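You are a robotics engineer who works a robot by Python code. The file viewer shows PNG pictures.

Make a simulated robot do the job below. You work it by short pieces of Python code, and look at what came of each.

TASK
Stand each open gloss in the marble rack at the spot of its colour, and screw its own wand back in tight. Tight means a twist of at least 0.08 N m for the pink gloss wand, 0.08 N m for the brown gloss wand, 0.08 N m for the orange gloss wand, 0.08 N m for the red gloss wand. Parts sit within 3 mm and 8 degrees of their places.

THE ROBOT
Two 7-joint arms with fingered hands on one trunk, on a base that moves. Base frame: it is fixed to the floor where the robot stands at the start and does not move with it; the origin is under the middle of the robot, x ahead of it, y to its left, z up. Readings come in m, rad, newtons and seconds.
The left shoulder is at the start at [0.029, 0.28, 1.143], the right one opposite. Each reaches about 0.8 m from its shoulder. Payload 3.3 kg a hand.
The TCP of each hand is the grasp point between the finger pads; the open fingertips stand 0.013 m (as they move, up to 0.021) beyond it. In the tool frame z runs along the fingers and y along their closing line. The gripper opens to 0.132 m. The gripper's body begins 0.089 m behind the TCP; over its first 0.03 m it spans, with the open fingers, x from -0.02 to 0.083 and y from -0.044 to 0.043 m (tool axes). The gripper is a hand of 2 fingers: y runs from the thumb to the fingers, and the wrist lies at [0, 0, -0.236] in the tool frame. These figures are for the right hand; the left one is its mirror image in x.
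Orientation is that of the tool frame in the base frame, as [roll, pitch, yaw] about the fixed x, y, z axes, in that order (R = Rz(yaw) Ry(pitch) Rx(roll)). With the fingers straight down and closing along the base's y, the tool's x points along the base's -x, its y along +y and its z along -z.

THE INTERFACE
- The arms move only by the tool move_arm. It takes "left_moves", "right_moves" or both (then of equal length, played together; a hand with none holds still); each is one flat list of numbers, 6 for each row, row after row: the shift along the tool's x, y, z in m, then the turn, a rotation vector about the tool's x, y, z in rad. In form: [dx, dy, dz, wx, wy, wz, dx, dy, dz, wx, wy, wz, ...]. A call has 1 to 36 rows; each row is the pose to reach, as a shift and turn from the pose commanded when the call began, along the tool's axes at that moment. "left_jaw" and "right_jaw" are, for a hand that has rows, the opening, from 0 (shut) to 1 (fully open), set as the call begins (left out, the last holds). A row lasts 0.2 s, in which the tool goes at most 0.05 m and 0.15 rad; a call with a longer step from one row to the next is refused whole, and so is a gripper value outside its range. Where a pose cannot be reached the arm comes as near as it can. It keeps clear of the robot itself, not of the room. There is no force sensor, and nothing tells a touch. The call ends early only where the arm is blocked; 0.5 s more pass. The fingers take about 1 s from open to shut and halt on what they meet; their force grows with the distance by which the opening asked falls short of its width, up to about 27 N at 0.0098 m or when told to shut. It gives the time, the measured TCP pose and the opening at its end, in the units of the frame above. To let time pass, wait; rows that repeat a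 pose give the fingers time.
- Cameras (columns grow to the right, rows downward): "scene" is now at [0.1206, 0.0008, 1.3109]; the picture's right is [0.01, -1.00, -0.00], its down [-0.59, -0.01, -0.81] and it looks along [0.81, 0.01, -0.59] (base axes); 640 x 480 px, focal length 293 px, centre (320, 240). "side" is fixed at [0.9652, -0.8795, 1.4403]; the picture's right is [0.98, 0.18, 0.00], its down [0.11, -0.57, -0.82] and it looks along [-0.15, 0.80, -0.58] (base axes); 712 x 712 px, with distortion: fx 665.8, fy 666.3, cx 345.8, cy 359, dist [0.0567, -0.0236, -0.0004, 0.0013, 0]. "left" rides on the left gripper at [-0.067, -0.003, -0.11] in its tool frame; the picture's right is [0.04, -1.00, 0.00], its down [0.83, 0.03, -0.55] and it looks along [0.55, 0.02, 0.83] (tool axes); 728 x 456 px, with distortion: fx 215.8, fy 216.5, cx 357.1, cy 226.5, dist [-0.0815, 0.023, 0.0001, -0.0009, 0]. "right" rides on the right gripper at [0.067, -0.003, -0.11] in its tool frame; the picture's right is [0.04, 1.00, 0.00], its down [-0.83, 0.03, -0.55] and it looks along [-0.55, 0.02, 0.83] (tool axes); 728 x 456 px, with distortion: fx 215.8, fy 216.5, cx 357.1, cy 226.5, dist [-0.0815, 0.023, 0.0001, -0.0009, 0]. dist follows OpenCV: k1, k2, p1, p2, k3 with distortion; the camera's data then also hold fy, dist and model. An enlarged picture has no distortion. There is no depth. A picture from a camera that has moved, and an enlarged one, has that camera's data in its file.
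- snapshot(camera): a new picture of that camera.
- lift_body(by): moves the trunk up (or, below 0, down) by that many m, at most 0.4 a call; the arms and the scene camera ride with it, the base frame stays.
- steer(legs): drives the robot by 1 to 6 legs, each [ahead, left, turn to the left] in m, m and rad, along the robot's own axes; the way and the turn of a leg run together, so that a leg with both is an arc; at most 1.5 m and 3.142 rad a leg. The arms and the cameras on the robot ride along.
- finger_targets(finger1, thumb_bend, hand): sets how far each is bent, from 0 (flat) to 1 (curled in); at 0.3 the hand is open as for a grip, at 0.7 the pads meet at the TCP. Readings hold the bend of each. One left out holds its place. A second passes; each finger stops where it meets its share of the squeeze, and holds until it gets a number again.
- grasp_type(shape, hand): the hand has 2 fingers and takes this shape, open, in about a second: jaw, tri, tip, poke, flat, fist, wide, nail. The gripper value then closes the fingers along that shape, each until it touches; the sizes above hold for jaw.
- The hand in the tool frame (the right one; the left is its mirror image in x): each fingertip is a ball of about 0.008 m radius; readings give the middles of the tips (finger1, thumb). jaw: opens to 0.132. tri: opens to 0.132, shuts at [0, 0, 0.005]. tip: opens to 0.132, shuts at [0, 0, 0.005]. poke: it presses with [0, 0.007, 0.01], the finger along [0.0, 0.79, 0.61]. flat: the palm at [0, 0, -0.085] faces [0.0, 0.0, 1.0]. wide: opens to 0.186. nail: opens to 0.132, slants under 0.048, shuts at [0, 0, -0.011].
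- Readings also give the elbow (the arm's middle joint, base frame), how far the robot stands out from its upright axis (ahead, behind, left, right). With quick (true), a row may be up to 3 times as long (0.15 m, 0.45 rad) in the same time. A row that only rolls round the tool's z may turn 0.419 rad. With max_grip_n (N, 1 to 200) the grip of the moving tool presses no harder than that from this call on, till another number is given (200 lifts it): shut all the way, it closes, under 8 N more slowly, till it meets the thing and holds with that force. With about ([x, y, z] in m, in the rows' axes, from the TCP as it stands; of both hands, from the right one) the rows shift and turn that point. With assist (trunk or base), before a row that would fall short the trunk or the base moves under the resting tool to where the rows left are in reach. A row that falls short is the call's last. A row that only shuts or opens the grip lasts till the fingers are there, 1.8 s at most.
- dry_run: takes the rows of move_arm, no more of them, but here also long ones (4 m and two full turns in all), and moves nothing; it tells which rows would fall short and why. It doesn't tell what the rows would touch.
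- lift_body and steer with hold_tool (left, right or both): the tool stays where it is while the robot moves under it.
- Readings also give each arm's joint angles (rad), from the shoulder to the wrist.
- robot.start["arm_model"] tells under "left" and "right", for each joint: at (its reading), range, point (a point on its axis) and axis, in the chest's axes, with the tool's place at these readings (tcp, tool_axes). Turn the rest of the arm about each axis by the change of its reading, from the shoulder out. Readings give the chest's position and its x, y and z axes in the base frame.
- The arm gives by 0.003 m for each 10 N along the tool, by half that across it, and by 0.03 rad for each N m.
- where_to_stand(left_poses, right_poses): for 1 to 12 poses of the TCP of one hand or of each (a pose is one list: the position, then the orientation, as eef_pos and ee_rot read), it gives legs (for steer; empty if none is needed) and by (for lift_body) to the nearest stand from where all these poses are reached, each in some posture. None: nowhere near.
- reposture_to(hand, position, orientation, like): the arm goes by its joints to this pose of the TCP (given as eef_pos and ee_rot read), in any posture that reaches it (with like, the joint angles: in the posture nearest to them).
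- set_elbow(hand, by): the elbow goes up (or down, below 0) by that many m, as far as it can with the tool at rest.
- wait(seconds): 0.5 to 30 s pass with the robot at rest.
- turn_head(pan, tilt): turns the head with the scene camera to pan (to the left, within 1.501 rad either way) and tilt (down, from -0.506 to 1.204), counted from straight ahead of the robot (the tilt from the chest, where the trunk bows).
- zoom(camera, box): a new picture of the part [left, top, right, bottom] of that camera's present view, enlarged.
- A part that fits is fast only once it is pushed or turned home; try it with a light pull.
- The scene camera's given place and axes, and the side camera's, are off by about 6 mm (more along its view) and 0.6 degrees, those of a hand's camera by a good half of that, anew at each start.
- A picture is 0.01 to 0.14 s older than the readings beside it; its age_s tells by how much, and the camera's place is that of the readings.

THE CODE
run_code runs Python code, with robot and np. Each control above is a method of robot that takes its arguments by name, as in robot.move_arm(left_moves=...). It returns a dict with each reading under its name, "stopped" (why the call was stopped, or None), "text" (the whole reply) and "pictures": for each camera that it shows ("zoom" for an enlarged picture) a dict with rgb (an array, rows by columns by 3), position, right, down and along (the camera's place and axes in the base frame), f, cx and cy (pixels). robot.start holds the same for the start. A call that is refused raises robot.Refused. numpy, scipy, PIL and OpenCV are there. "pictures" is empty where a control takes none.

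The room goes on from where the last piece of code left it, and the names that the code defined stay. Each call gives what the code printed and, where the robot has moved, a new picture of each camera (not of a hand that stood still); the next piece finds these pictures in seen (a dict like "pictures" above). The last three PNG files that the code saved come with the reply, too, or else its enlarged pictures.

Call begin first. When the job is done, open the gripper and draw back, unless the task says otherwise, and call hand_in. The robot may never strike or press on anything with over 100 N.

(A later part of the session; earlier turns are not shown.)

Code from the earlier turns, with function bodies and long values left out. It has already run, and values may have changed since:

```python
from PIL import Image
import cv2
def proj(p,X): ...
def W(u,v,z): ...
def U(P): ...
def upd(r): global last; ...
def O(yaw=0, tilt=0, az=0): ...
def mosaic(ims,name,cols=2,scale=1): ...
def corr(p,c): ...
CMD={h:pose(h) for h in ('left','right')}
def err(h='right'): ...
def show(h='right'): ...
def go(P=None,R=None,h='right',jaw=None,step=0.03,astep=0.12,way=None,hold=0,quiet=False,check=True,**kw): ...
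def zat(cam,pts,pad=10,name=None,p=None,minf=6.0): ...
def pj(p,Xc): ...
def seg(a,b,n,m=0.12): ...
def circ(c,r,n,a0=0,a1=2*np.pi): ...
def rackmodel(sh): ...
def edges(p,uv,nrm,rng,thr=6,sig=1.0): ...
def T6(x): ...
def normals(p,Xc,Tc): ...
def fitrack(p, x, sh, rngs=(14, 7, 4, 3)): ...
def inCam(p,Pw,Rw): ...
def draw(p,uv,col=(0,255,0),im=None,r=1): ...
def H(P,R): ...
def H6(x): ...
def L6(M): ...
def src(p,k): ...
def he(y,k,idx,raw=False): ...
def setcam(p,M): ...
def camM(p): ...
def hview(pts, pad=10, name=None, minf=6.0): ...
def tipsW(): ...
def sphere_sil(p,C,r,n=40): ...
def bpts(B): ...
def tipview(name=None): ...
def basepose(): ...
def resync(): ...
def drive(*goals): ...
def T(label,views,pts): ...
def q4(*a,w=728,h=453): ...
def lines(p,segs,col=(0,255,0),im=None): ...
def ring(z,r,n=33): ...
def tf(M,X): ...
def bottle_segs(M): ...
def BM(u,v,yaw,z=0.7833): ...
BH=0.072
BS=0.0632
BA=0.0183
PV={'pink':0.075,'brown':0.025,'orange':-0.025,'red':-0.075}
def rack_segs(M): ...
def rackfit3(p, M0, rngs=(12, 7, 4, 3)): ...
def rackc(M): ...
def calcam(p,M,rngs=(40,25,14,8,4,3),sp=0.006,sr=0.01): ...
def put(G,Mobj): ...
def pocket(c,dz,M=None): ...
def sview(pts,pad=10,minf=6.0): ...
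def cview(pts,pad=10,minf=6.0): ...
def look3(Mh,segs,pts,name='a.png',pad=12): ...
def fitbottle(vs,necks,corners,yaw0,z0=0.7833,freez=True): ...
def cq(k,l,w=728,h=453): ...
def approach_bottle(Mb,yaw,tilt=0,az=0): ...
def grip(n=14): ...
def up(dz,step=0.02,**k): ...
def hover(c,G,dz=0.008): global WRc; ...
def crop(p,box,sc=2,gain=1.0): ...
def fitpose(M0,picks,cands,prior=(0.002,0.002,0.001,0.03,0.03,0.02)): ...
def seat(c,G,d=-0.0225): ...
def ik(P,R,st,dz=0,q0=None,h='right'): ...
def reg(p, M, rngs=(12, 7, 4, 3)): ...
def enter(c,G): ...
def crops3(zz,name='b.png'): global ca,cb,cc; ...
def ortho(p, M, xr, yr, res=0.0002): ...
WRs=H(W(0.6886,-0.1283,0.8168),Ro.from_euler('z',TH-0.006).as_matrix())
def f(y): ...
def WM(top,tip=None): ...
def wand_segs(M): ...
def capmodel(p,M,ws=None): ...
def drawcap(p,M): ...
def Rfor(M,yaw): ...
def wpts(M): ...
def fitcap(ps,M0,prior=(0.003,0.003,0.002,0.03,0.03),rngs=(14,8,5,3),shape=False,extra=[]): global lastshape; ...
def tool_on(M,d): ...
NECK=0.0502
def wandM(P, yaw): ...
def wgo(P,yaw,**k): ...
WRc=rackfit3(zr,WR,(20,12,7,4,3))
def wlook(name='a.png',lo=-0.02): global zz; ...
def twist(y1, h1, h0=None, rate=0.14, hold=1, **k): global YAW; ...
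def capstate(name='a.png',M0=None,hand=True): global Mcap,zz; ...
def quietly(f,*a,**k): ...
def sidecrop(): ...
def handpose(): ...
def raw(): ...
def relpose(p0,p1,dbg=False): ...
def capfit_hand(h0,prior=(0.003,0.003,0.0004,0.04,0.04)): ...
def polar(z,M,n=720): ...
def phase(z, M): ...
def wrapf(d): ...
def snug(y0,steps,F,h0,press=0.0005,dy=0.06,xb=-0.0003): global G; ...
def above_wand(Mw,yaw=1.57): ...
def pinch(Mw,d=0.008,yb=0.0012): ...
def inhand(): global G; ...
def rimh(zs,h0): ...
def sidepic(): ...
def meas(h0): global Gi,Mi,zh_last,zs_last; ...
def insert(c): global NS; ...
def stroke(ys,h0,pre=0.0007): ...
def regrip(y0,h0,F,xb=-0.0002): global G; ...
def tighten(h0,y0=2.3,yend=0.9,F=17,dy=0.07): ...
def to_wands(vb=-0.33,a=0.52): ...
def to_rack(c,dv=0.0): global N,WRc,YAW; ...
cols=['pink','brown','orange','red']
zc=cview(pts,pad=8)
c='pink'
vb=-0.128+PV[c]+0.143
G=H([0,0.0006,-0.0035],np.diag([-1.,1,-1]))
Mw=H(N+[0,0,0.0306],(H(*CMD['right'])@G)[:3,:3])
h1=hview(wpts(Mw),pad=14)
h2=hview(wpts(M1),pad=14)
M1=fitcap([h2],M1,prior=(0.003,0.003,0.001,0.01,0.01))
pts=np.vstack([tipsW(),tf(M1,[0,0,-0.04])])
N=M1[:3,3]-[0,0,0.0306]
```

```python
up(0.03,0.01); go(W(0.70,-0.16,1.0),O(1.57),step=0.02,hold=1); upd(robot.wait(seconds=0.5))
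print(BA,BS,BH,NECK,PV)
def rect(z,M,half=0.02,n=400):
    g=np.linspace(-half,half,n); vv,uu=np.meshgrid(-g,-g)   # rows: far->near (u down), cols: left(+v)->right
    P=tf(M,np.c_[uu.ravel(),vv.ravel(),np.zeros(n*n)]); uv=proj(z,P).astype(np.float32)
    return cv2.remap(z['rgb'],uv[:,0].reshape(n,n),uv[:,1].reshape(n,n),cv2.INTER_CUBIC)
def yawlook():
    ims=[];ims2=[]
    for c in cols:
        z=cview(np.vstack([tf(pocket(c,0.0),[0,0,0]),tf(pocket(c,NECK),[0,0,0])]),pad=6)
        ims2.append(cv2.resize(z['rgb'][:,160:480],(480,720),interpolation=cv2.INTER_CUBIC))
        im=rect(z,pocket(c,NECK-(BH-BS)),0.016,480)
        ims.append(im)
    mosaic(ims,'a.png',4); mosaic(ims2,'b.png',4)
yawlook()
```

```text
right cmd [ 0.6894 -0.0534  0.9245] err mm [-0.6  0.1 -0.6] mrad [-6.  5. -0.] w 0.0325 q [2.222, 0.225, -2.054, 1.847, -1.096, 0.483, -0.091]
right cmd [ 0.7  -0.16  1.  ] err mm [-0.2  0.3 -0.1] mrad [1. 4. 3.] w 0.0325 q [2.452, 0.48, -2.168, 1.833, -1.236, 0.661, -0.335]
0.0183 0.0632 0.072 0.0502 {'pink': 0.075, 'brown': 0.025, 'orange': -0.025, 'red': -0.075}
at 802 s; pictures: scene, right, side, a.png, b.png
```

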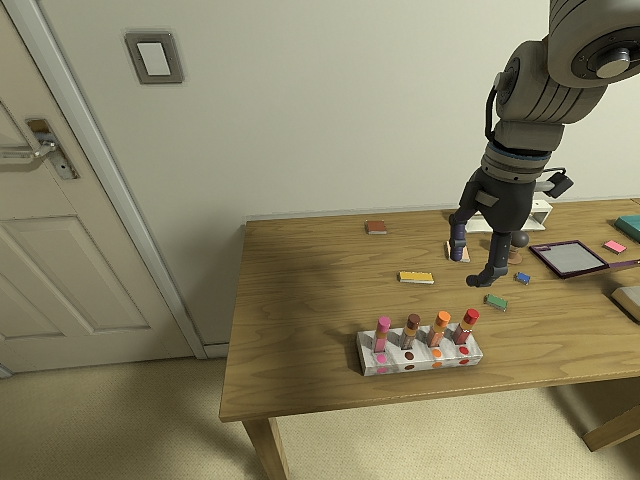

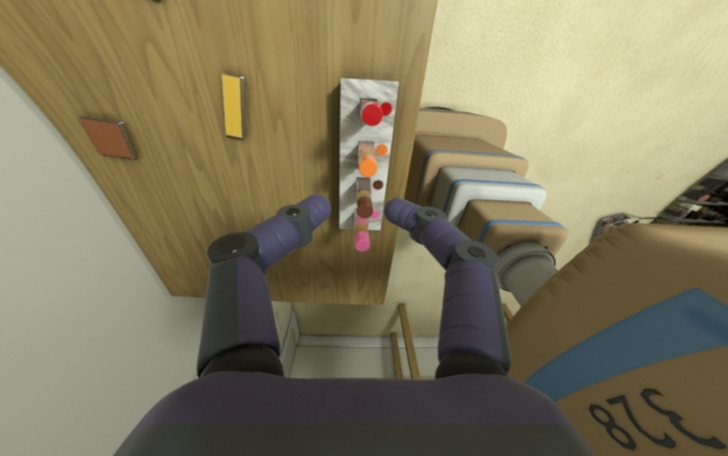

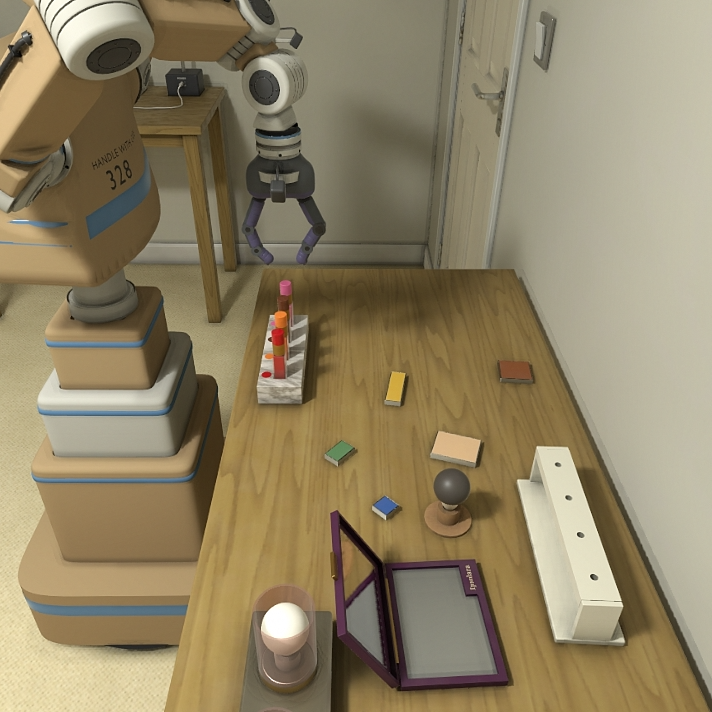

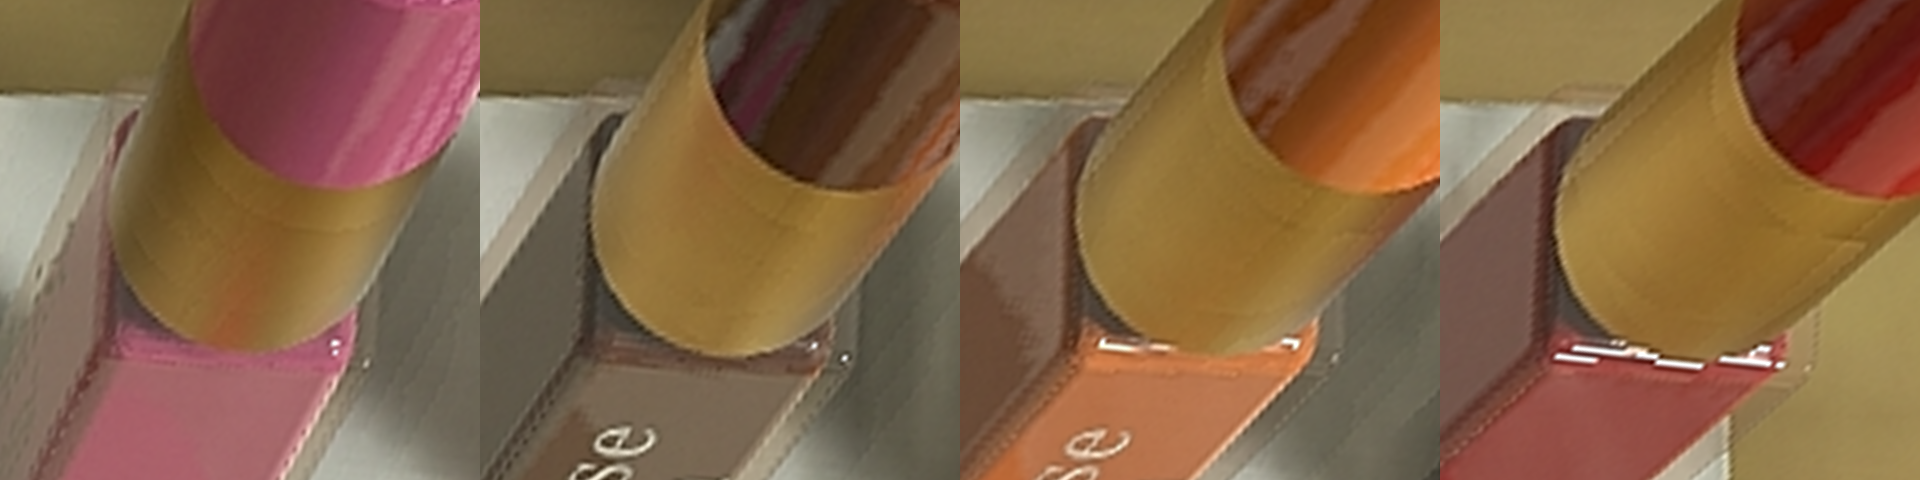

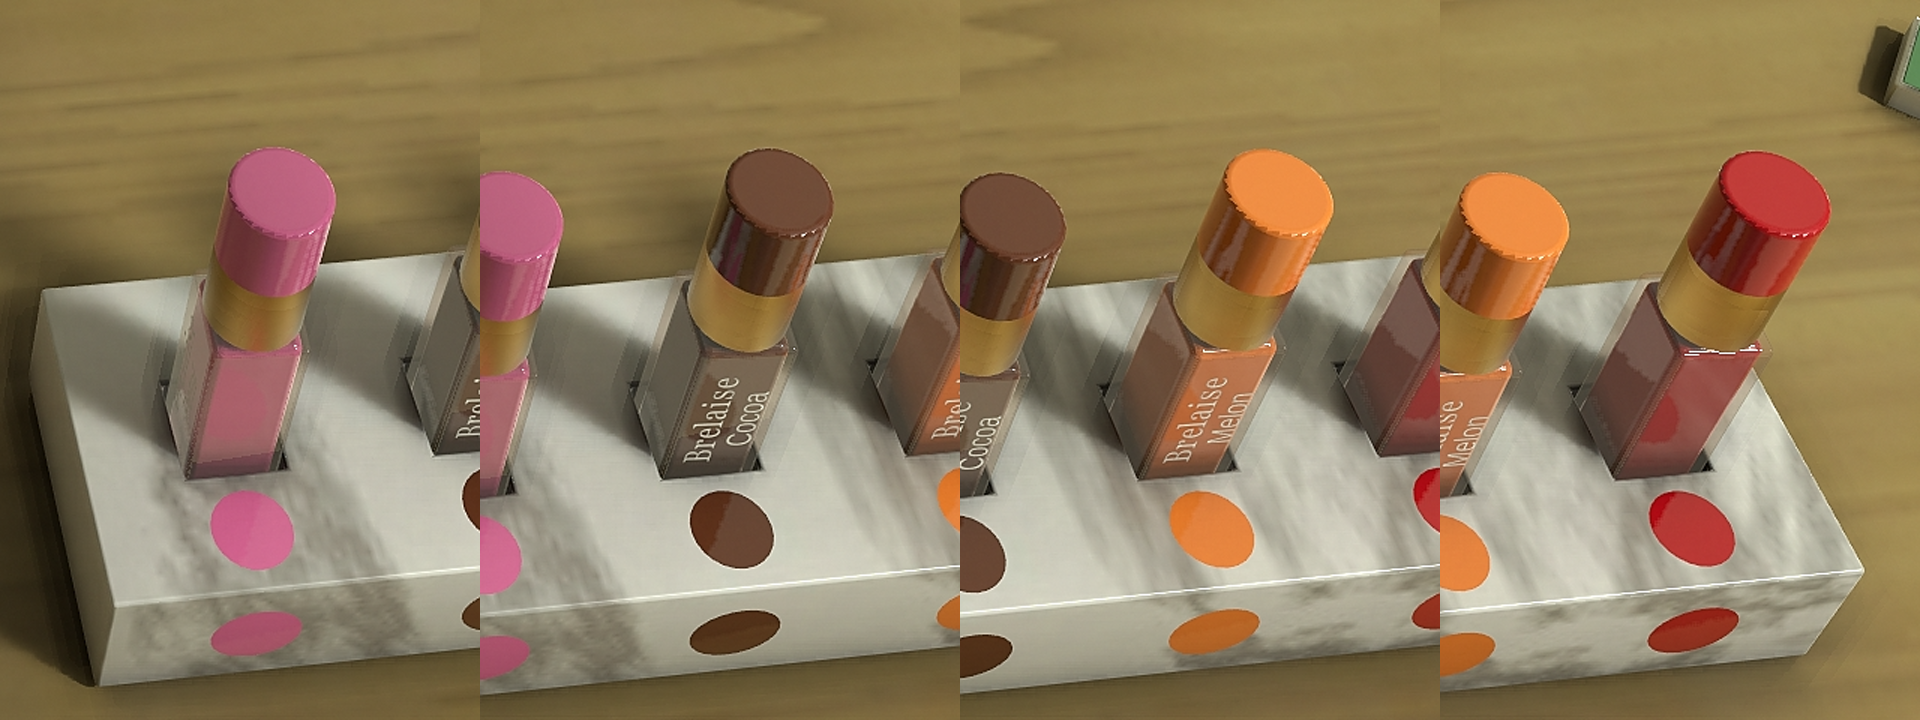

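```python
go(W(0.68,-0.18,1.05),O(1.3),step=0.02,jaw=0.6)
drive((0.17,0.06,0)); upd(robot.wait(seconds=2.0))
s1=robot.snapshot(camera='side')['pictures']['side']; s0=robot.start['pictures']['side']
mosaic([s0['rgb'],s1['rgb']],'a.png',2,1.3)
pts=np.vstack([tf(pocket(c,dz),[0,0,0]) for c in cols for dz in (-0.02,NECK+0.035)])
zc=cview(pts,pad=10); Image.fromarray(zc['rgb']).resize((1280,960)).save('b.png')
```

```text
right cmd [ 0.68 -0.18  1.05] err mm [ 0.1 -0.7  0.9] mrad [2. 4. 5.] w 0.0779 q [2.632, 0.504, -2.229, 1.841, -1.283, 0.803, -0.148]
base [0.1694 0.0579] -0.0012752324823374073
right cmd [ 0.5347 -0.2137  1.05  ] err mm [ 0.  -0.   0.3] mrad [ 1.  4. -1.] w 0.0779 q [2.63, 0.503, -2.227, 1.84, -1.285, 0.803, -0.147]
at 807 s; pictures: scene, right, left, side, a.png, b.png
```

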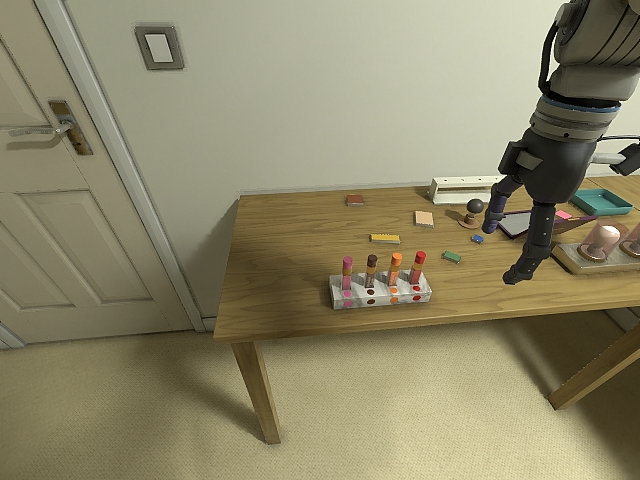

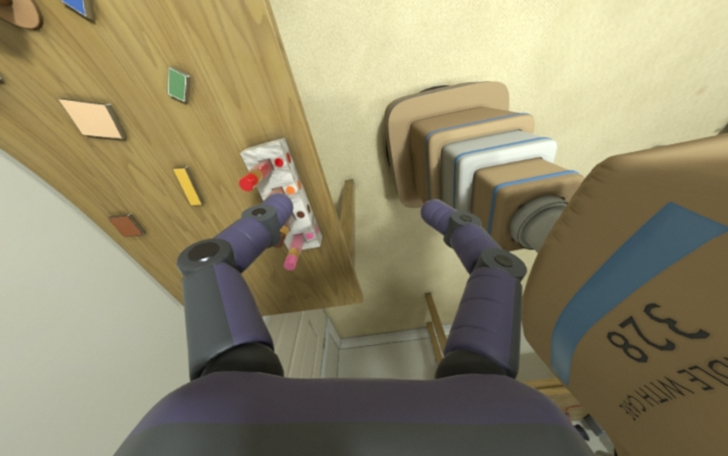

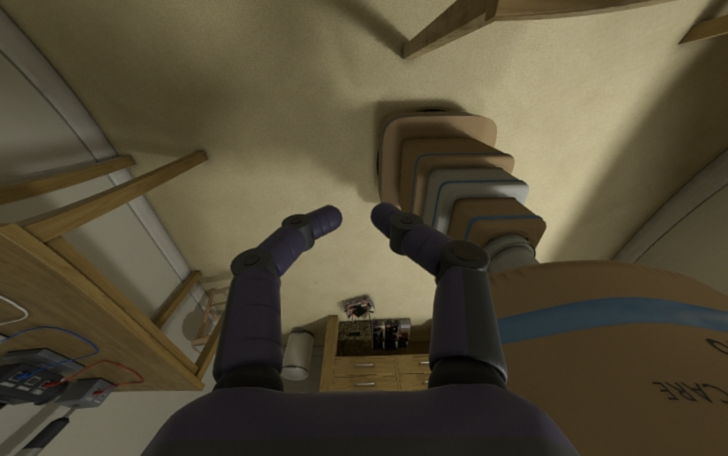

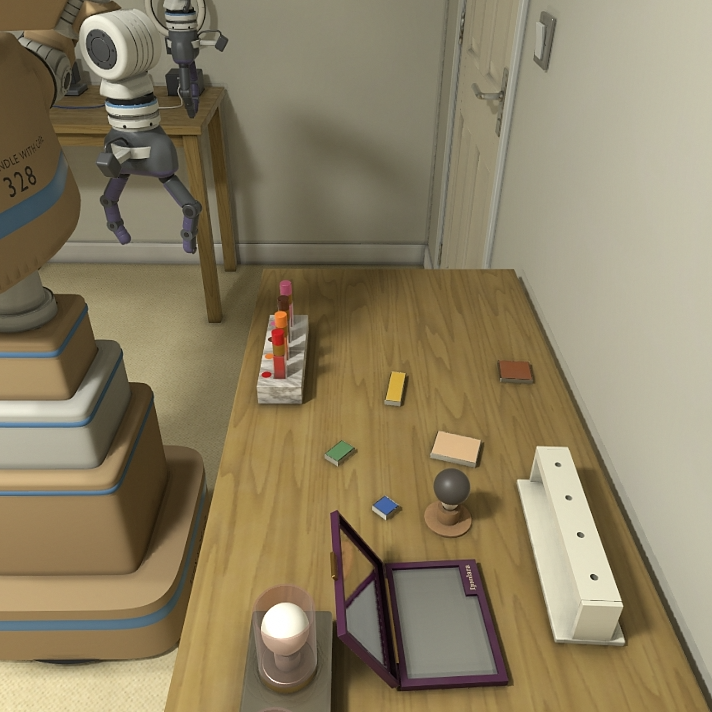

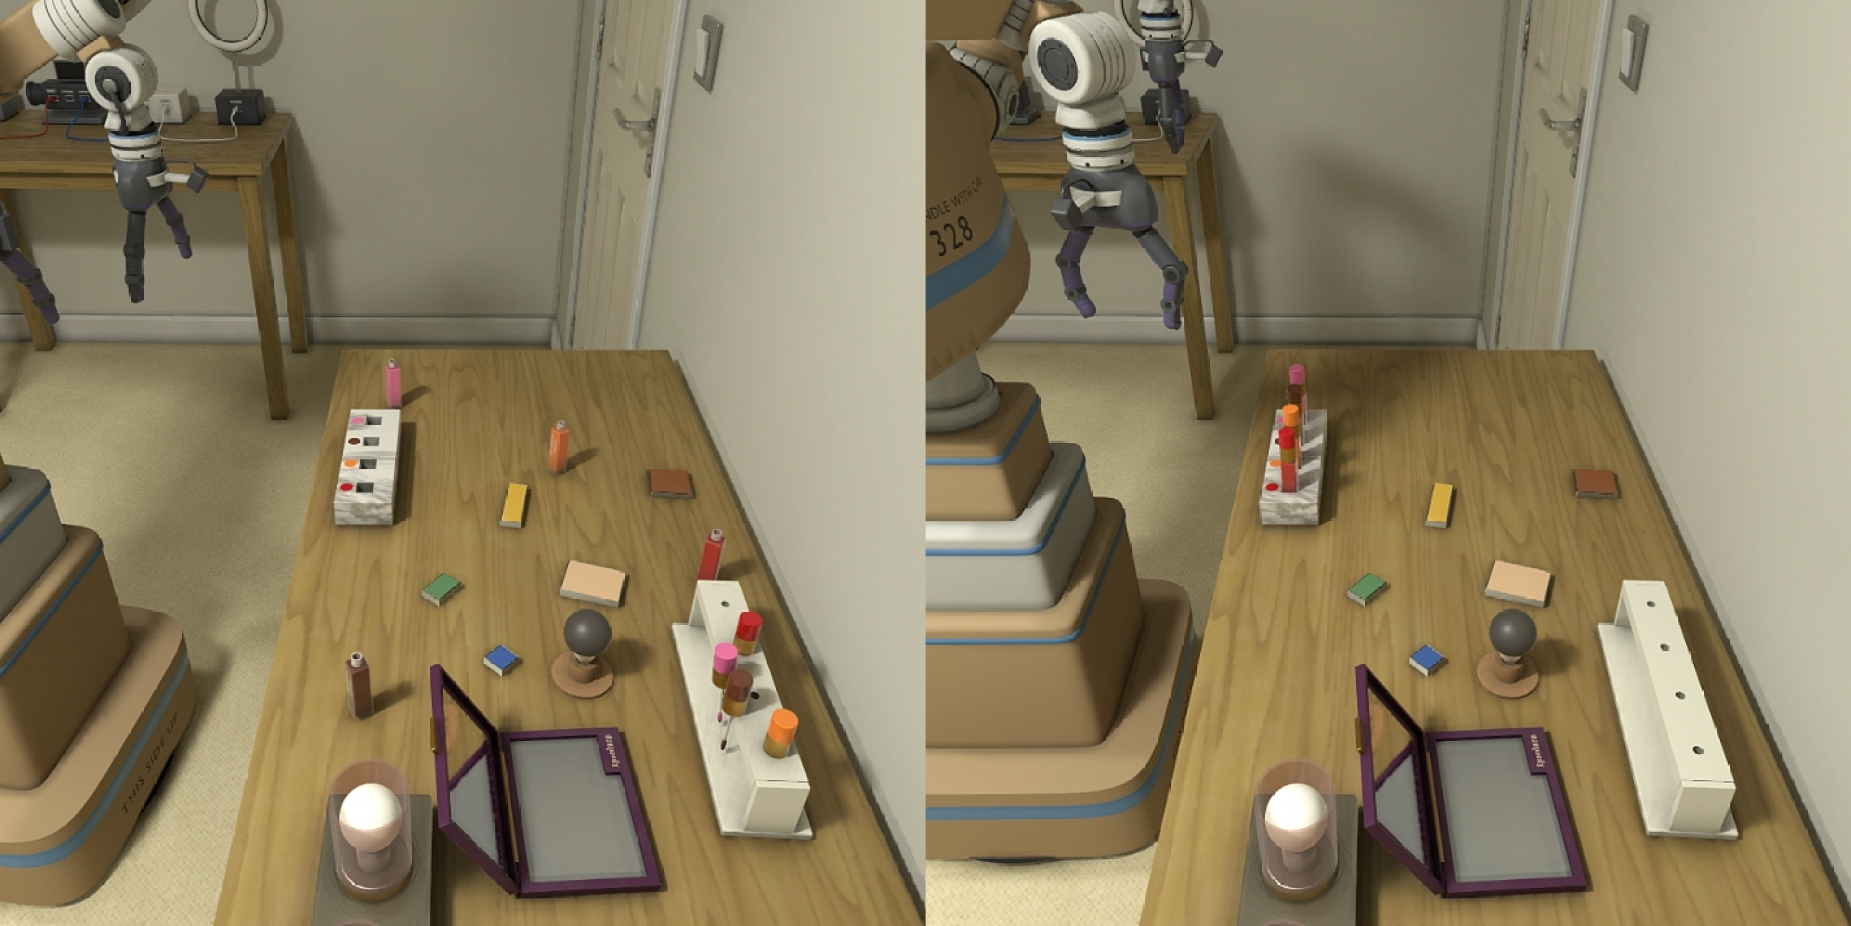

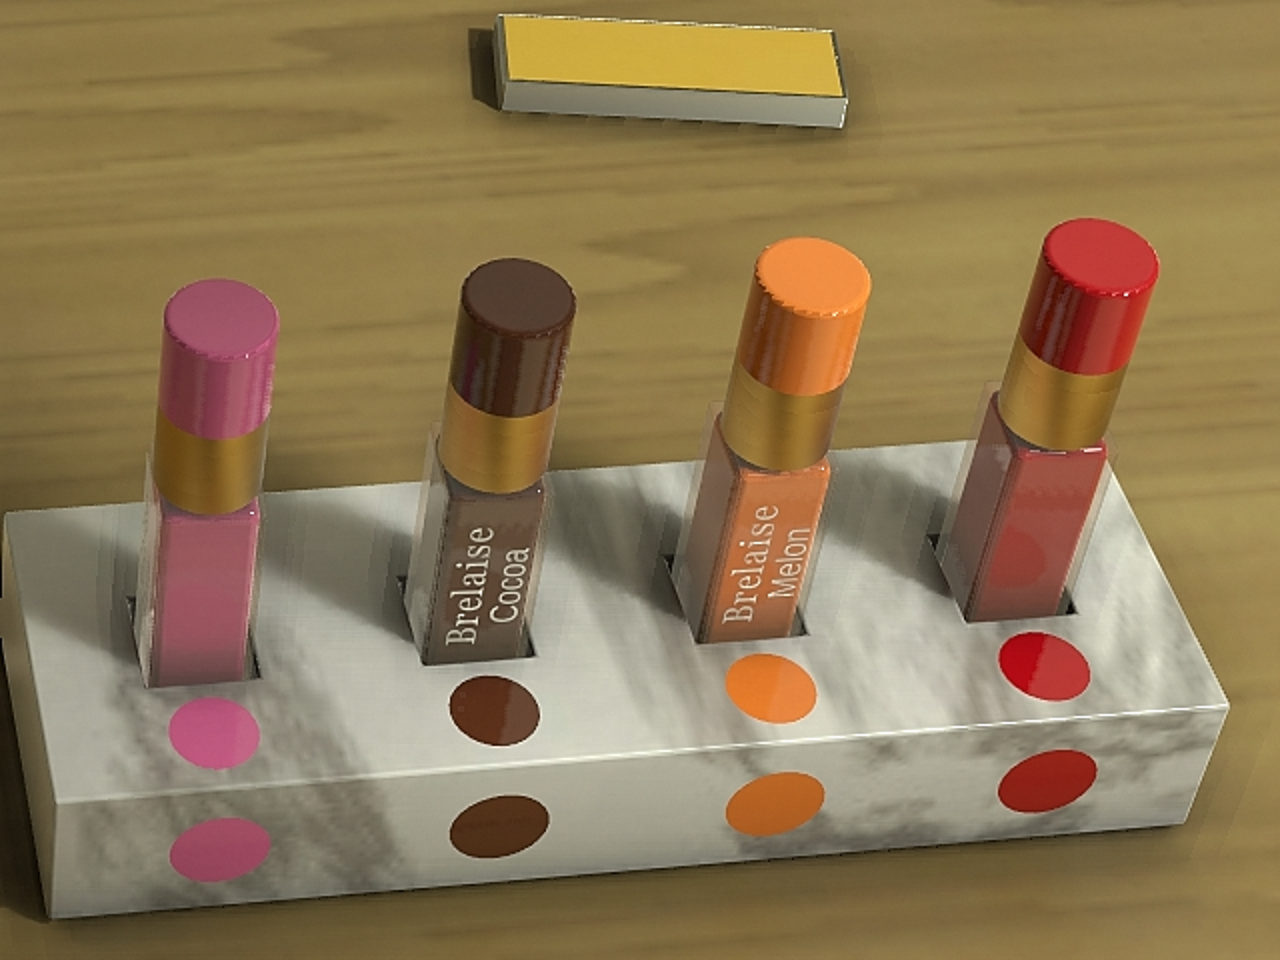

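Request:
hand_in()

```text
Handed in.
```

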